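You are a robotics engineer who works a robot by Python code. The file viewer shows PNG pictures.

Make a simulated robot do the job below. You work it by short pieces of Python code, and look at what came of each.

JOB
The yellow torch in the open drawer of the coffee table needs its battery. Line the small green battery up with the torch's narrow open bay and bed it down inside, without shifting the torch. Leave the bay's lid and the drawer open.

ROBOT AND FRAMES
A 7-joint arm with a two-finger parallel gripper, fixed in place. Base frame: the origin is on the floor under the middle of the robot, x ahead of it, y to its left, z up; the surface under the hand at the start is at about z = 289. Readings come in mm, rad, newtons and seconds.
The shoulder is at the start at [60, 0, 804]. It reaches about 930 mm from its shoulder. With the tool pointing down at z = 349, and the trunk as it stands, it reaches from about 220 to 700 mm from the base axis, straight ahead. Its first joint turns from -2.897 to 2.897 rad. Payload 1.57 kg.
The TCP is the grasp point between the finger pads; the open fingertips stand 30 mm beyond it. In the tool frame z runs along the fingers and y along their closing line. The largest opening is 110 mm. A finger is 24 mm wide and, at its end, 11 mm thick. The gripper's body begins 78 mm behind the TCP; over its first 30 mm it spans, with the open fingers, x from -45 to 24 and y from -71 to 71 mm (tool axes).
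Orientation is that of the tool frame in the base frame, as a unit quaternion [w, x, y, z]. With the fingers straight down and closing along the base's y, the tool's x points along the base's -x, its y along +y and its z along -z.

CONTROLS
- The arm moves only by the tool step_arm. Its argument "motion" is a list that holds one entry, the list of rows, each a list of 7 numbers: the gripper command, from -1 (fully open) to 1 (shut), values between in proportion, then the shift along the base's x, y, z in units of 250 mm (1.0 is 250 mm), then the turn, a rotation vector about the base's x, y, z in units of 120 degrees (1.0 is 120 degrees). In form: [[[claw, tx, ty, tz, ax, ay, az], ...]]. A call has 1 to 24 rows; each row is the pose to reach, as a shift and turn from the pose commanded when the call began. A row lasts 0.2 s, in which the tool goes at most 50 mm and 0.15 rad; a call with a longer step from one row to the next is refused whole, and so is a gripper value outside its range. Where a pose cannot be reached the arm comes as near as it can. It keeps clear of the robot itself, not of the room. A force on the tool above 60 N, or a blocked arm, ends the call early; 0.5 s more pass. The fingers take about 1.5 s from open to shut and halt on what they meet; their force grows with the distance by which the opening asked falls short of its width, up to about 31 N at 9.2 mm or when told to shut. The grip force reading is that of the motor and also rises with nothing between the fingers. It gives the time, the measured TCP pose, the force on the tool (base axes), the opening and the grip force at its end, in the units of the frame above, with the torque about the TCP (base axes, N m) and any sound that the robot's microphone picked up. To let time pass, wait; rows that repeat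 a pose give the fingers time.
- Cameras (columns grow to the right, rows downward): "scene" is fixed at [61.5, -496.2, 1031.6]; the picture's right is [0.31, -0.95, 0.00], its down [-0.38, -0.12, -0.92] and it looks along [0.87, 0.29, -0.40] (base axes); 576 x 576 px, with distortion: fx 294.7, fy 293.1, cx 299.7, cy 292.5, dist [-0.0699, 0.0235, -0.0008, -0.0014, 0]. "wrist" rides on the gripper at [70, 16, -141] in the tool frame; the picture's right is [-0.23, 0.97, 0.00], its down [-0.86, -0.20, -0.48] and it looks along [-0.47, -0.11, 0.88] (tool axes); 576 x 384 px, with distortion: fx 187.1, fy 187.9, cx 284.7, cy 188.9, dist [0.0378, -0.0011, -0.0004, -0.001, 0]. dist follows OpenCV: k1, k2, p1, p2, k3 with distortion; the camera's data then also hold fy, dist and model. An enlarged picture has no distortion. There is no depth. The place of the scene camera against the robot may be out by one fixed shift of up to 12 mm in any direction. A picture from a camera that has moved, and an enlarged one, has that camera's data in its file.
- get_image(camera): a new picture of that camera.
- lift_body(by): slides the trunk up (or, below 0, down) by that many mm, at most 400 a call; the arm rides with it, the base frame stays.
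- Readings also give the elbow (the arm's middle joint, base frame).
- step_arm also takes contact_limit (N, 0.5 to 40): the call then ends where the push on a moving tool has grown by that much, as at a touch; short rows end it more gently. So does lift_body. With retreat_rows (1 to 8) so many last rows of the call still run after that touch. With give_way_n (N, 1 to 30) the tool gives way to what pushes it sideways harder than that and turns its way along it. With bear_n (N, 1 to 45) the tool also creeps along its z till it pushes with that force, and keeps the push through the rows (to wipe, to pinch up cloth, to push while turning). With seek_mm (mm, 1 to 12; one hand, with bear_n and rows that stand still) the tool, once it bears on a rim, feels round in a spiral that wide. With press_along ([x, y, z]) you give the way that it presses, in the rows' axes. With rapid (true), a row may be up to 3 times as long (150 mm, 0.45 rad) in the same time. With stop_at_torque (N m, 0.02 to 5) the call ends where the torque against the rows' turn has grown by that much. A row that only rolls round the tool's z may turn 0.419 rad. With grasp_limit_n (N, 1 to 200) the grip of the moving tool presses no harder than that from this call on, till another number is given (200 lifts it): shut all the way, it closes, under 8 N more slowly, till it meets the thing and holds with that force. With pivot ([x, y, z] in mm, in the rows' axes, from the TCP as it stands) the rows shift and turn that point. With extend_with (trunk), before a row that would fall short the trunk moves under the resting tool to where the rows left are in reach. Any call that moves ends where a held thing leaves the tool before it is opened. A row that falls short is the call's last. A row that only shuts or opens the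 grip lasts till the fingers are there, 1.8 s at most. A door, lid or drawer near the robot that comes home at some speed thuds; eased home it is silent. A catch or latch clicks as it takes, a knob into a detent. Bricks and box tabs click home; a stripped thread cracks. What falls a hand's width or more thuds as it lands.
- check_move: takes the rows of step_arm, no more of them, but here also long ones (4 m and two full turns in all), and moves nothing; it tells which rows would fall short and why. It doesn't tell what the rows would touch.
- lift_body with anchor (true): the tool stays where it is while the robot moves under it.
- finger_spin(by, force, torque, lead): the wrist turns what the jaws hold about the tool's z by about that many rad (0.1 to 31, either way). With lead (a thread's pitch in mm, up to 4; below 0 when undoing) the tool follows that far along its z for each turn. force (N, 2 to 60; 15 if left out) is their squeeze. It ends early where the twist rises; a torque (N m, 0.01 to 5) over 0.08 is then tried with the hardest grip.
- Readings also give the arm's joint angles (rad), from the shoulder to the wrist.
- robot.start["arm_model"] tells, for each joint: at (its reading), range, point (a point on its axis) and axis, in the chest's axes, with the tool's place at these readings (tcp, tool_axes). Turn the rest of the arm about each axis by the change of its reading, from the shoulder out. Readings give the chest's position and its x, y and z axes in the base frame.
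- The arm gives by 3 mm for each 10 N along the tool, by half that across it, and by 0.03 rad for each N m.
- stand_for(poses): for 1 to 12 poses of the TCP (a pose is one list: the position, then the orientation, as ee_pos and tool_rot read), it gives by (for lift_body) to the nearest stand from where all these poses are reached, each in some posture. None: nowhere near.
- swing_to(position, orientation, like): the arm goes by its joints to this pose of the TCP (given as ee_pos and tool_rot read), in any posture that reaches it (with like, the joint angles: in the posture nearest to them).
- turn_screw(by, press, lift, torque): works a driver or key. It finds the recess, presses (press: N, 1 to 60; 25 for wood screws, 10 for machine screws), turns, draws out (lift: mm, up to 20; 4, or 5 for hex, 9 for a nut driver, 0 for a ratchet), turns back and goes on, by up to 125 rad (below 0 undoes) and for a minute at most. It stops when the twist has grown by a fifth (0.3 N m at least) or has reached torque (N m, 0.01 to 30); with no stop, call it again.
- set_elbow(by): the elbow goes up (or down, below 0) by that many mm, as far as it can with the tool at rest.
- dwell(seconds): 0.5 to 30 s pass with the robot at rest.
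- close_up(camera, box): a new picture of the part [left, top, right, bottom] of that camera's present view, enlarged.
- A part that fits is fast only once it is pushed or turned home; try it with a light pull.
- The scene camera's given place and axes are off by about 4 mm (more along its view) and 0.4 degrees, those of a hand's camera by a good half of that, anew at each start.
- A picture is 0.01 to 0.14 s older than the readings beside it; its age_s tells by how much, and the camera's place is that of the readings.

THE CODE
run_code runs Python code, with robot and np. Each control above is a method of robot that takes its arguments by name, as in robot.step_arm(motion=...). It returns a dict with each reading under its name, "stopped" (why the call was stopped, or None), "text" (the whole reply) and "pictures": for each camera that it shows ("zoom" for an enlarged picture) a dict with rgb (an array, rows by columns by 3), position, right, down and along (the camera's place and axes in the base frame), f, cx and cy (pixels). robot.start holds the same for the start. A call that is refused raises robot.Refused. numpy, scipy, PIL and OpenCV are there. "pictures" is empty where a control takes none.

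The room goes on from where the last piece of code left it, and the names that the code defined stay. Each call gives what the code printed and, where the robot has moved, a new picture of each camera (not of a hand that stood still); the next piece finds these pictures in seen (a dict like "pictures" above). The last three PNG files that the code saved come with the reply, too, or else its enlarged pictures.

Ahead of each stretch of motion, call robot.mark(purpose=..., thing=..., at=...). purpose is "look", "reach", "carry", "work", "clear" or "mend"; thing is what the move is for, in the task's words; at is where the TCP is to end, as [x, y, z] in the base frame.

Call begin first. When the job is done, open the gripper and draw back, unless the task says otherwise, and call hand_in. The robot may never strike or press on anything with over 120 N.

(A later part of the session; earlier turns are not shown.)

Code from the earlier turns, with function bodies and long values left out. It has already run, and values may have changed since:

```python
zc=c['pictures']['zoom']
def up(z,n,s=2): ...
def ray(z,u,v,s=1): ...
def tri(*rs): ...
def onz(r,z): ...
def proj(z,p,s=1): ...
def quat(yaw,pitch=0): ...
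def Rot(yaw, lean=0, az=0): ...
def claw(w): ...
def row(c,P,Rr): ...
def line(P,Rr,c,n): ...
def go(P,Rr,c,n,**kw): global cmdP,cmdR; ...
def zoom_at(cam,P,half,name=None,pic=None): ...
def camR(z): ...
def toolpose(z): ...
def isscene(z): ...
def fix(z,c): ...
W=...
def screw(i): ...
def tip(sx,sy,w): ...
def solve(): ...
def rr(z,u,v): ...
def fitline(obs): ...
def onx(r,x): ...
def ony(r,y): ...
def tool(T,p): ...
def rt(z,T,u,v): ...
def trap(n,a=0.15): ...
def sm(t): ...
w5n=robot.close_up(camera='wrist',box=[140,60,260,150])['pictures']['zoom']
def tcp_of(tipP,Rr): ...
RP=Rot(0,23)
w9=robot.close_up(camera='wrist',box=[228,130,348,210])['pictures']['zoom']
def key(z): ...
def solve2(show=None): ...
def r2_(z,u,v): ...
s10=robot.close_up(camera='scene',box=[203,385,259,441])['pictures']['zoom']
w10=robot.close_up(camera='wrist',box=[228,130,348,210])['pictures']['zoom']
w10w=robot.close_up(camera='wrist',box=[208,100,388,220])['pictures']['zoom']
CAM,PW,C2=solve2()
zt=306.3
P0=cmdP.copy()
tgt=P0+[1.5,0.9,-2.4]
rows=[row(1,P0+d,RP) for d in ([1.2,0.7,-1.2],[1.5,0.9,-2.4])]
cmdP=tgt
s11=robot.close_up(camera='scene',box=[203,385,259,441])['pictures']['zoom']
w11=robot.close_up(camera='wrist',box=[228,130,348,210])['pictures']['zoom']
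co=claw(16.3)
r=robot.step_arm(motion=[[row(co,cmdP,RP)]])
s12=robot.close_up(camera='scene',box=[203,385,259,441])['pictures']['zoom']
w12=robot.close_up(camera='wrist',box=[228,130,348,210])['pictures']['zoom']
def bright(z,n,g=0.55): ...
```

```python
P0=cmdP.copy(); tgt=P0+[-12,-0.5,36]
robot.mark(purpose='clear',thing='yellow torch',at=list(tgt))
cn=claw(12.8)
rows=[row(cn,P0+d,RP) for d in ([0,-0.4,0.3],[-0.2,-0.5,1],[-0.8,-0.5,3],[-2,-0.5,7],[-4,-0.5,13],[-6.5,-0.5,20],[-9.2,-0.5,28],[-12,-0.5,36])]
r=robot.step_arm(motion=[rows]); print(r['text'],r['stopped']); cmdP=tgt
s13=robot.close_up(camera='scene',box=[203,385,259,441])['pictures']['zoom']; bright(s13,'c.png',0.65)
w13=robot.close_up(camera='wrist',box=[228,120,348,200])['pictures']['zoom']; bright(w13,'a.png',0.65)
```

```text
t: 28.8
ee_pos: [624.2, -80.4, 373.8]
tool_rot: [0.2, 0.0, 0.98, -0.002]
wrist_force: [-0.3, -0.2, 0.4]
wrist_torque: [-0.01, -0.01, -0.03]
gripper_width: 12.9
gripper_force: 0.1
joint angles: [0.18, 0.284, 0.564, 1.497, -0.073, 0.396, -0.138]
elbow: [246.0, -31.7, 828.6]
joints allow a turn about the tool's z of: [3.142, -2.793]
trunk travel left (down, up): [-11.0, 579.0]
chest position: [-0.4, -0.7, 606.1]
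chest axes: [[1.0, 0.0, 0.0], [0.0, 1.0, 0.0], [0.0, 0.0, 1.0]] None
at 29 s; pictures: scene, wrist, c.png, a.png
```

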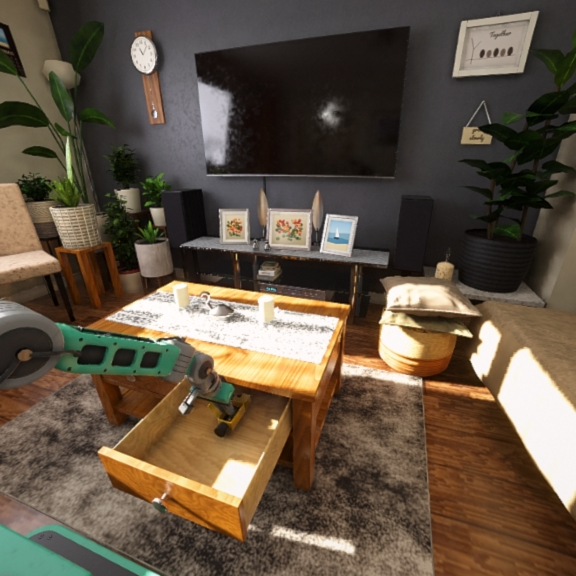

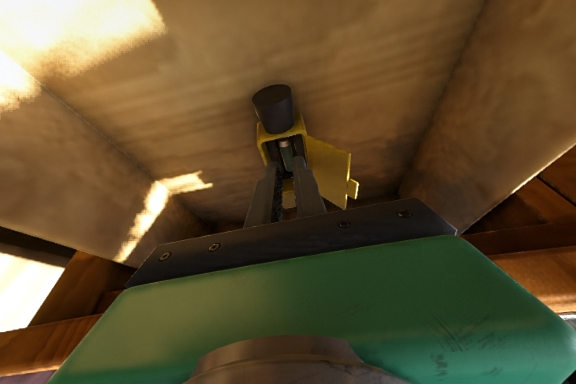

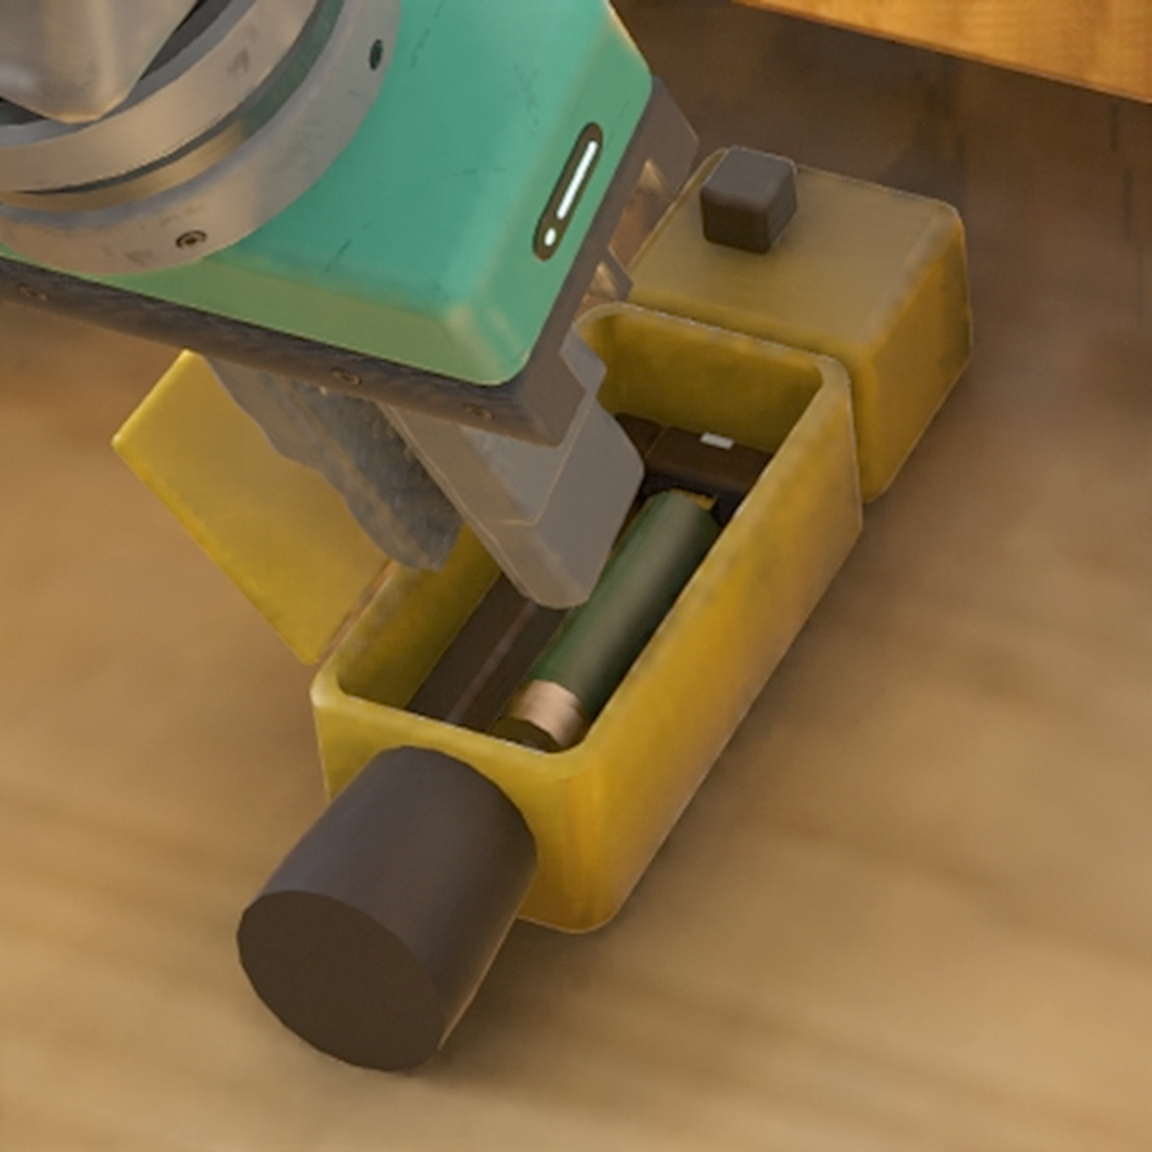

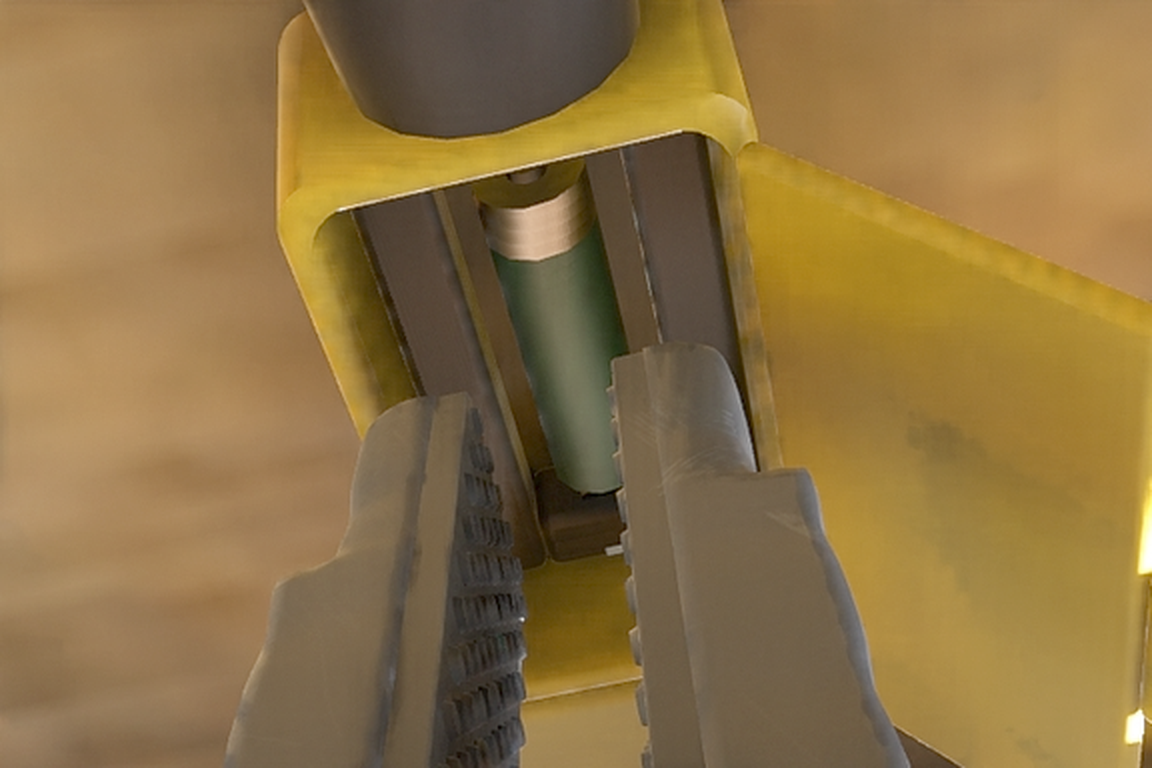

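```python
nt=ony(r2_(s13,519,716),-79.8); ft=ony(r2_(s13,676,490),-79.8); print('top near',nt,'top far',ft)
if max(nt[2],ft[2])<311 and abs(nt[2]-ft[2])<2:
    P0=cmdP.copy(); tgt=np.array([550,-90,520.]); RE=Rot(0,5)
    robot.mark(purpose='clear',thing='yellow torch',at=list(tgt))
    rows=[];n=9
    for k in range(1,n+1):
        s=0.3*k/n+0.7*sm(k/n)
        rows.append(row(cn if k<=3 else -1,P0+(tgt-P0)*s,Rot(0,23-18*sm((s-0.25)/0.75))))
    r=robot.step_arm(motion=[rows]); print(r['text'],r['stopped']); cmdP=tgt; cmdR=RE
    s14=robot.close_up(camera='scene',box=[203,385,259,441])['pictures']['zoom']; bright(s14,'c.png',0.75)
    w14=zoom_at('wrist',[650,-70,315],36); bright(w14,'a.png',0.75)
```

```text
top near [630.4 -79.8 308. ] top far [679.6 -79.8 307.5]
t: 31.1
ee_pos: [549.2, -88.4, 520.2]
tool_rot: [0.045, 0.001, 0.999, -0.001]
wrist_force: [-0.1, -0.8, 0.2]
wrist_torque: [0.0, 0.04, 0.01]
gripper_width: 109.4
gripper_force: 0.1
joint angles: [0.192, 0.108, 0.384, 1.504, -0.031, 1.054, -0.162]
elbow: [178.6, -24.5, 881.6]
joints allow a turn about the tool's z of: [3.142, -2.793]
trunk travel left (down, up): [-11.0, 579.0]
chest position: [-0.4, -0.7, 606.1]
chest axes: [[1.0, 0.0, 0.0], [0.0, 1.0, 0.0], [0.0, 0.0, 1.0]] None
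at 31 s; pictures: scene, wrist, c.png, a.png
```

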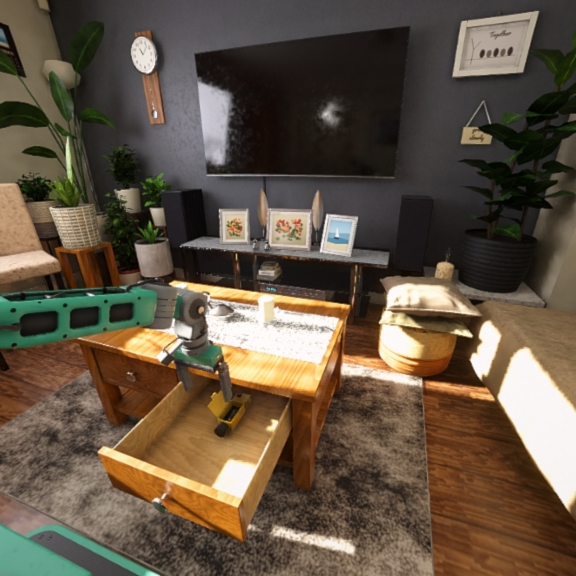

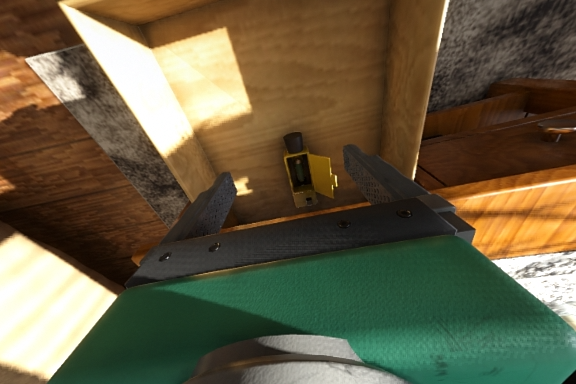

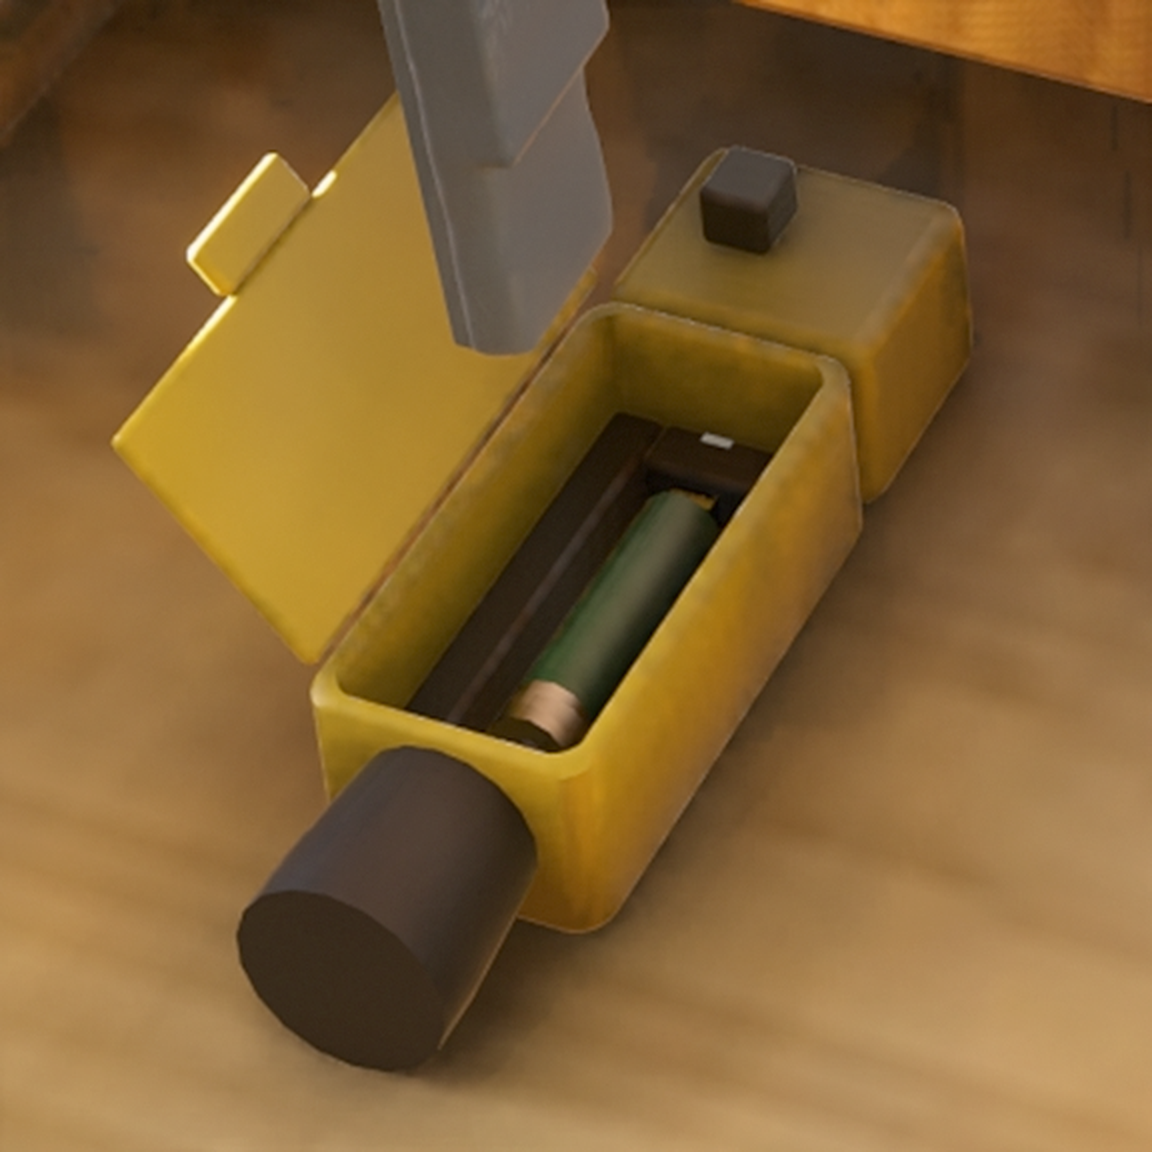

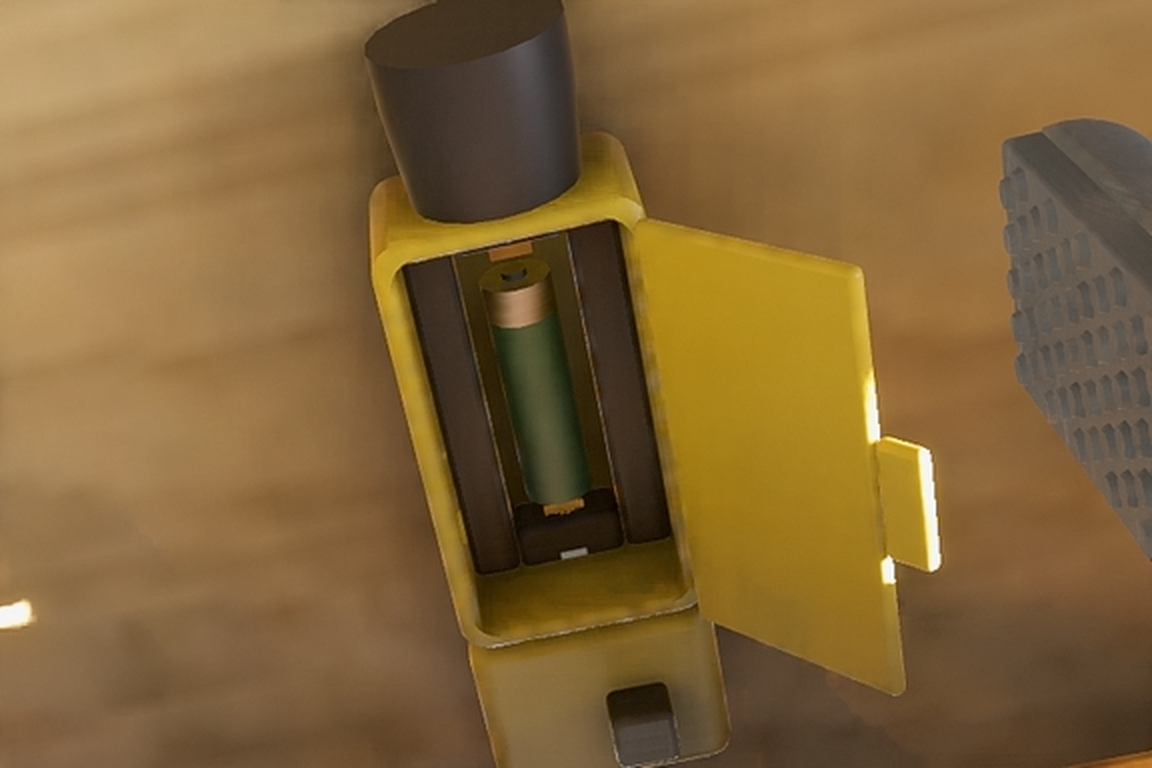

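Request:
hand_in()

```text
Handed in.
```

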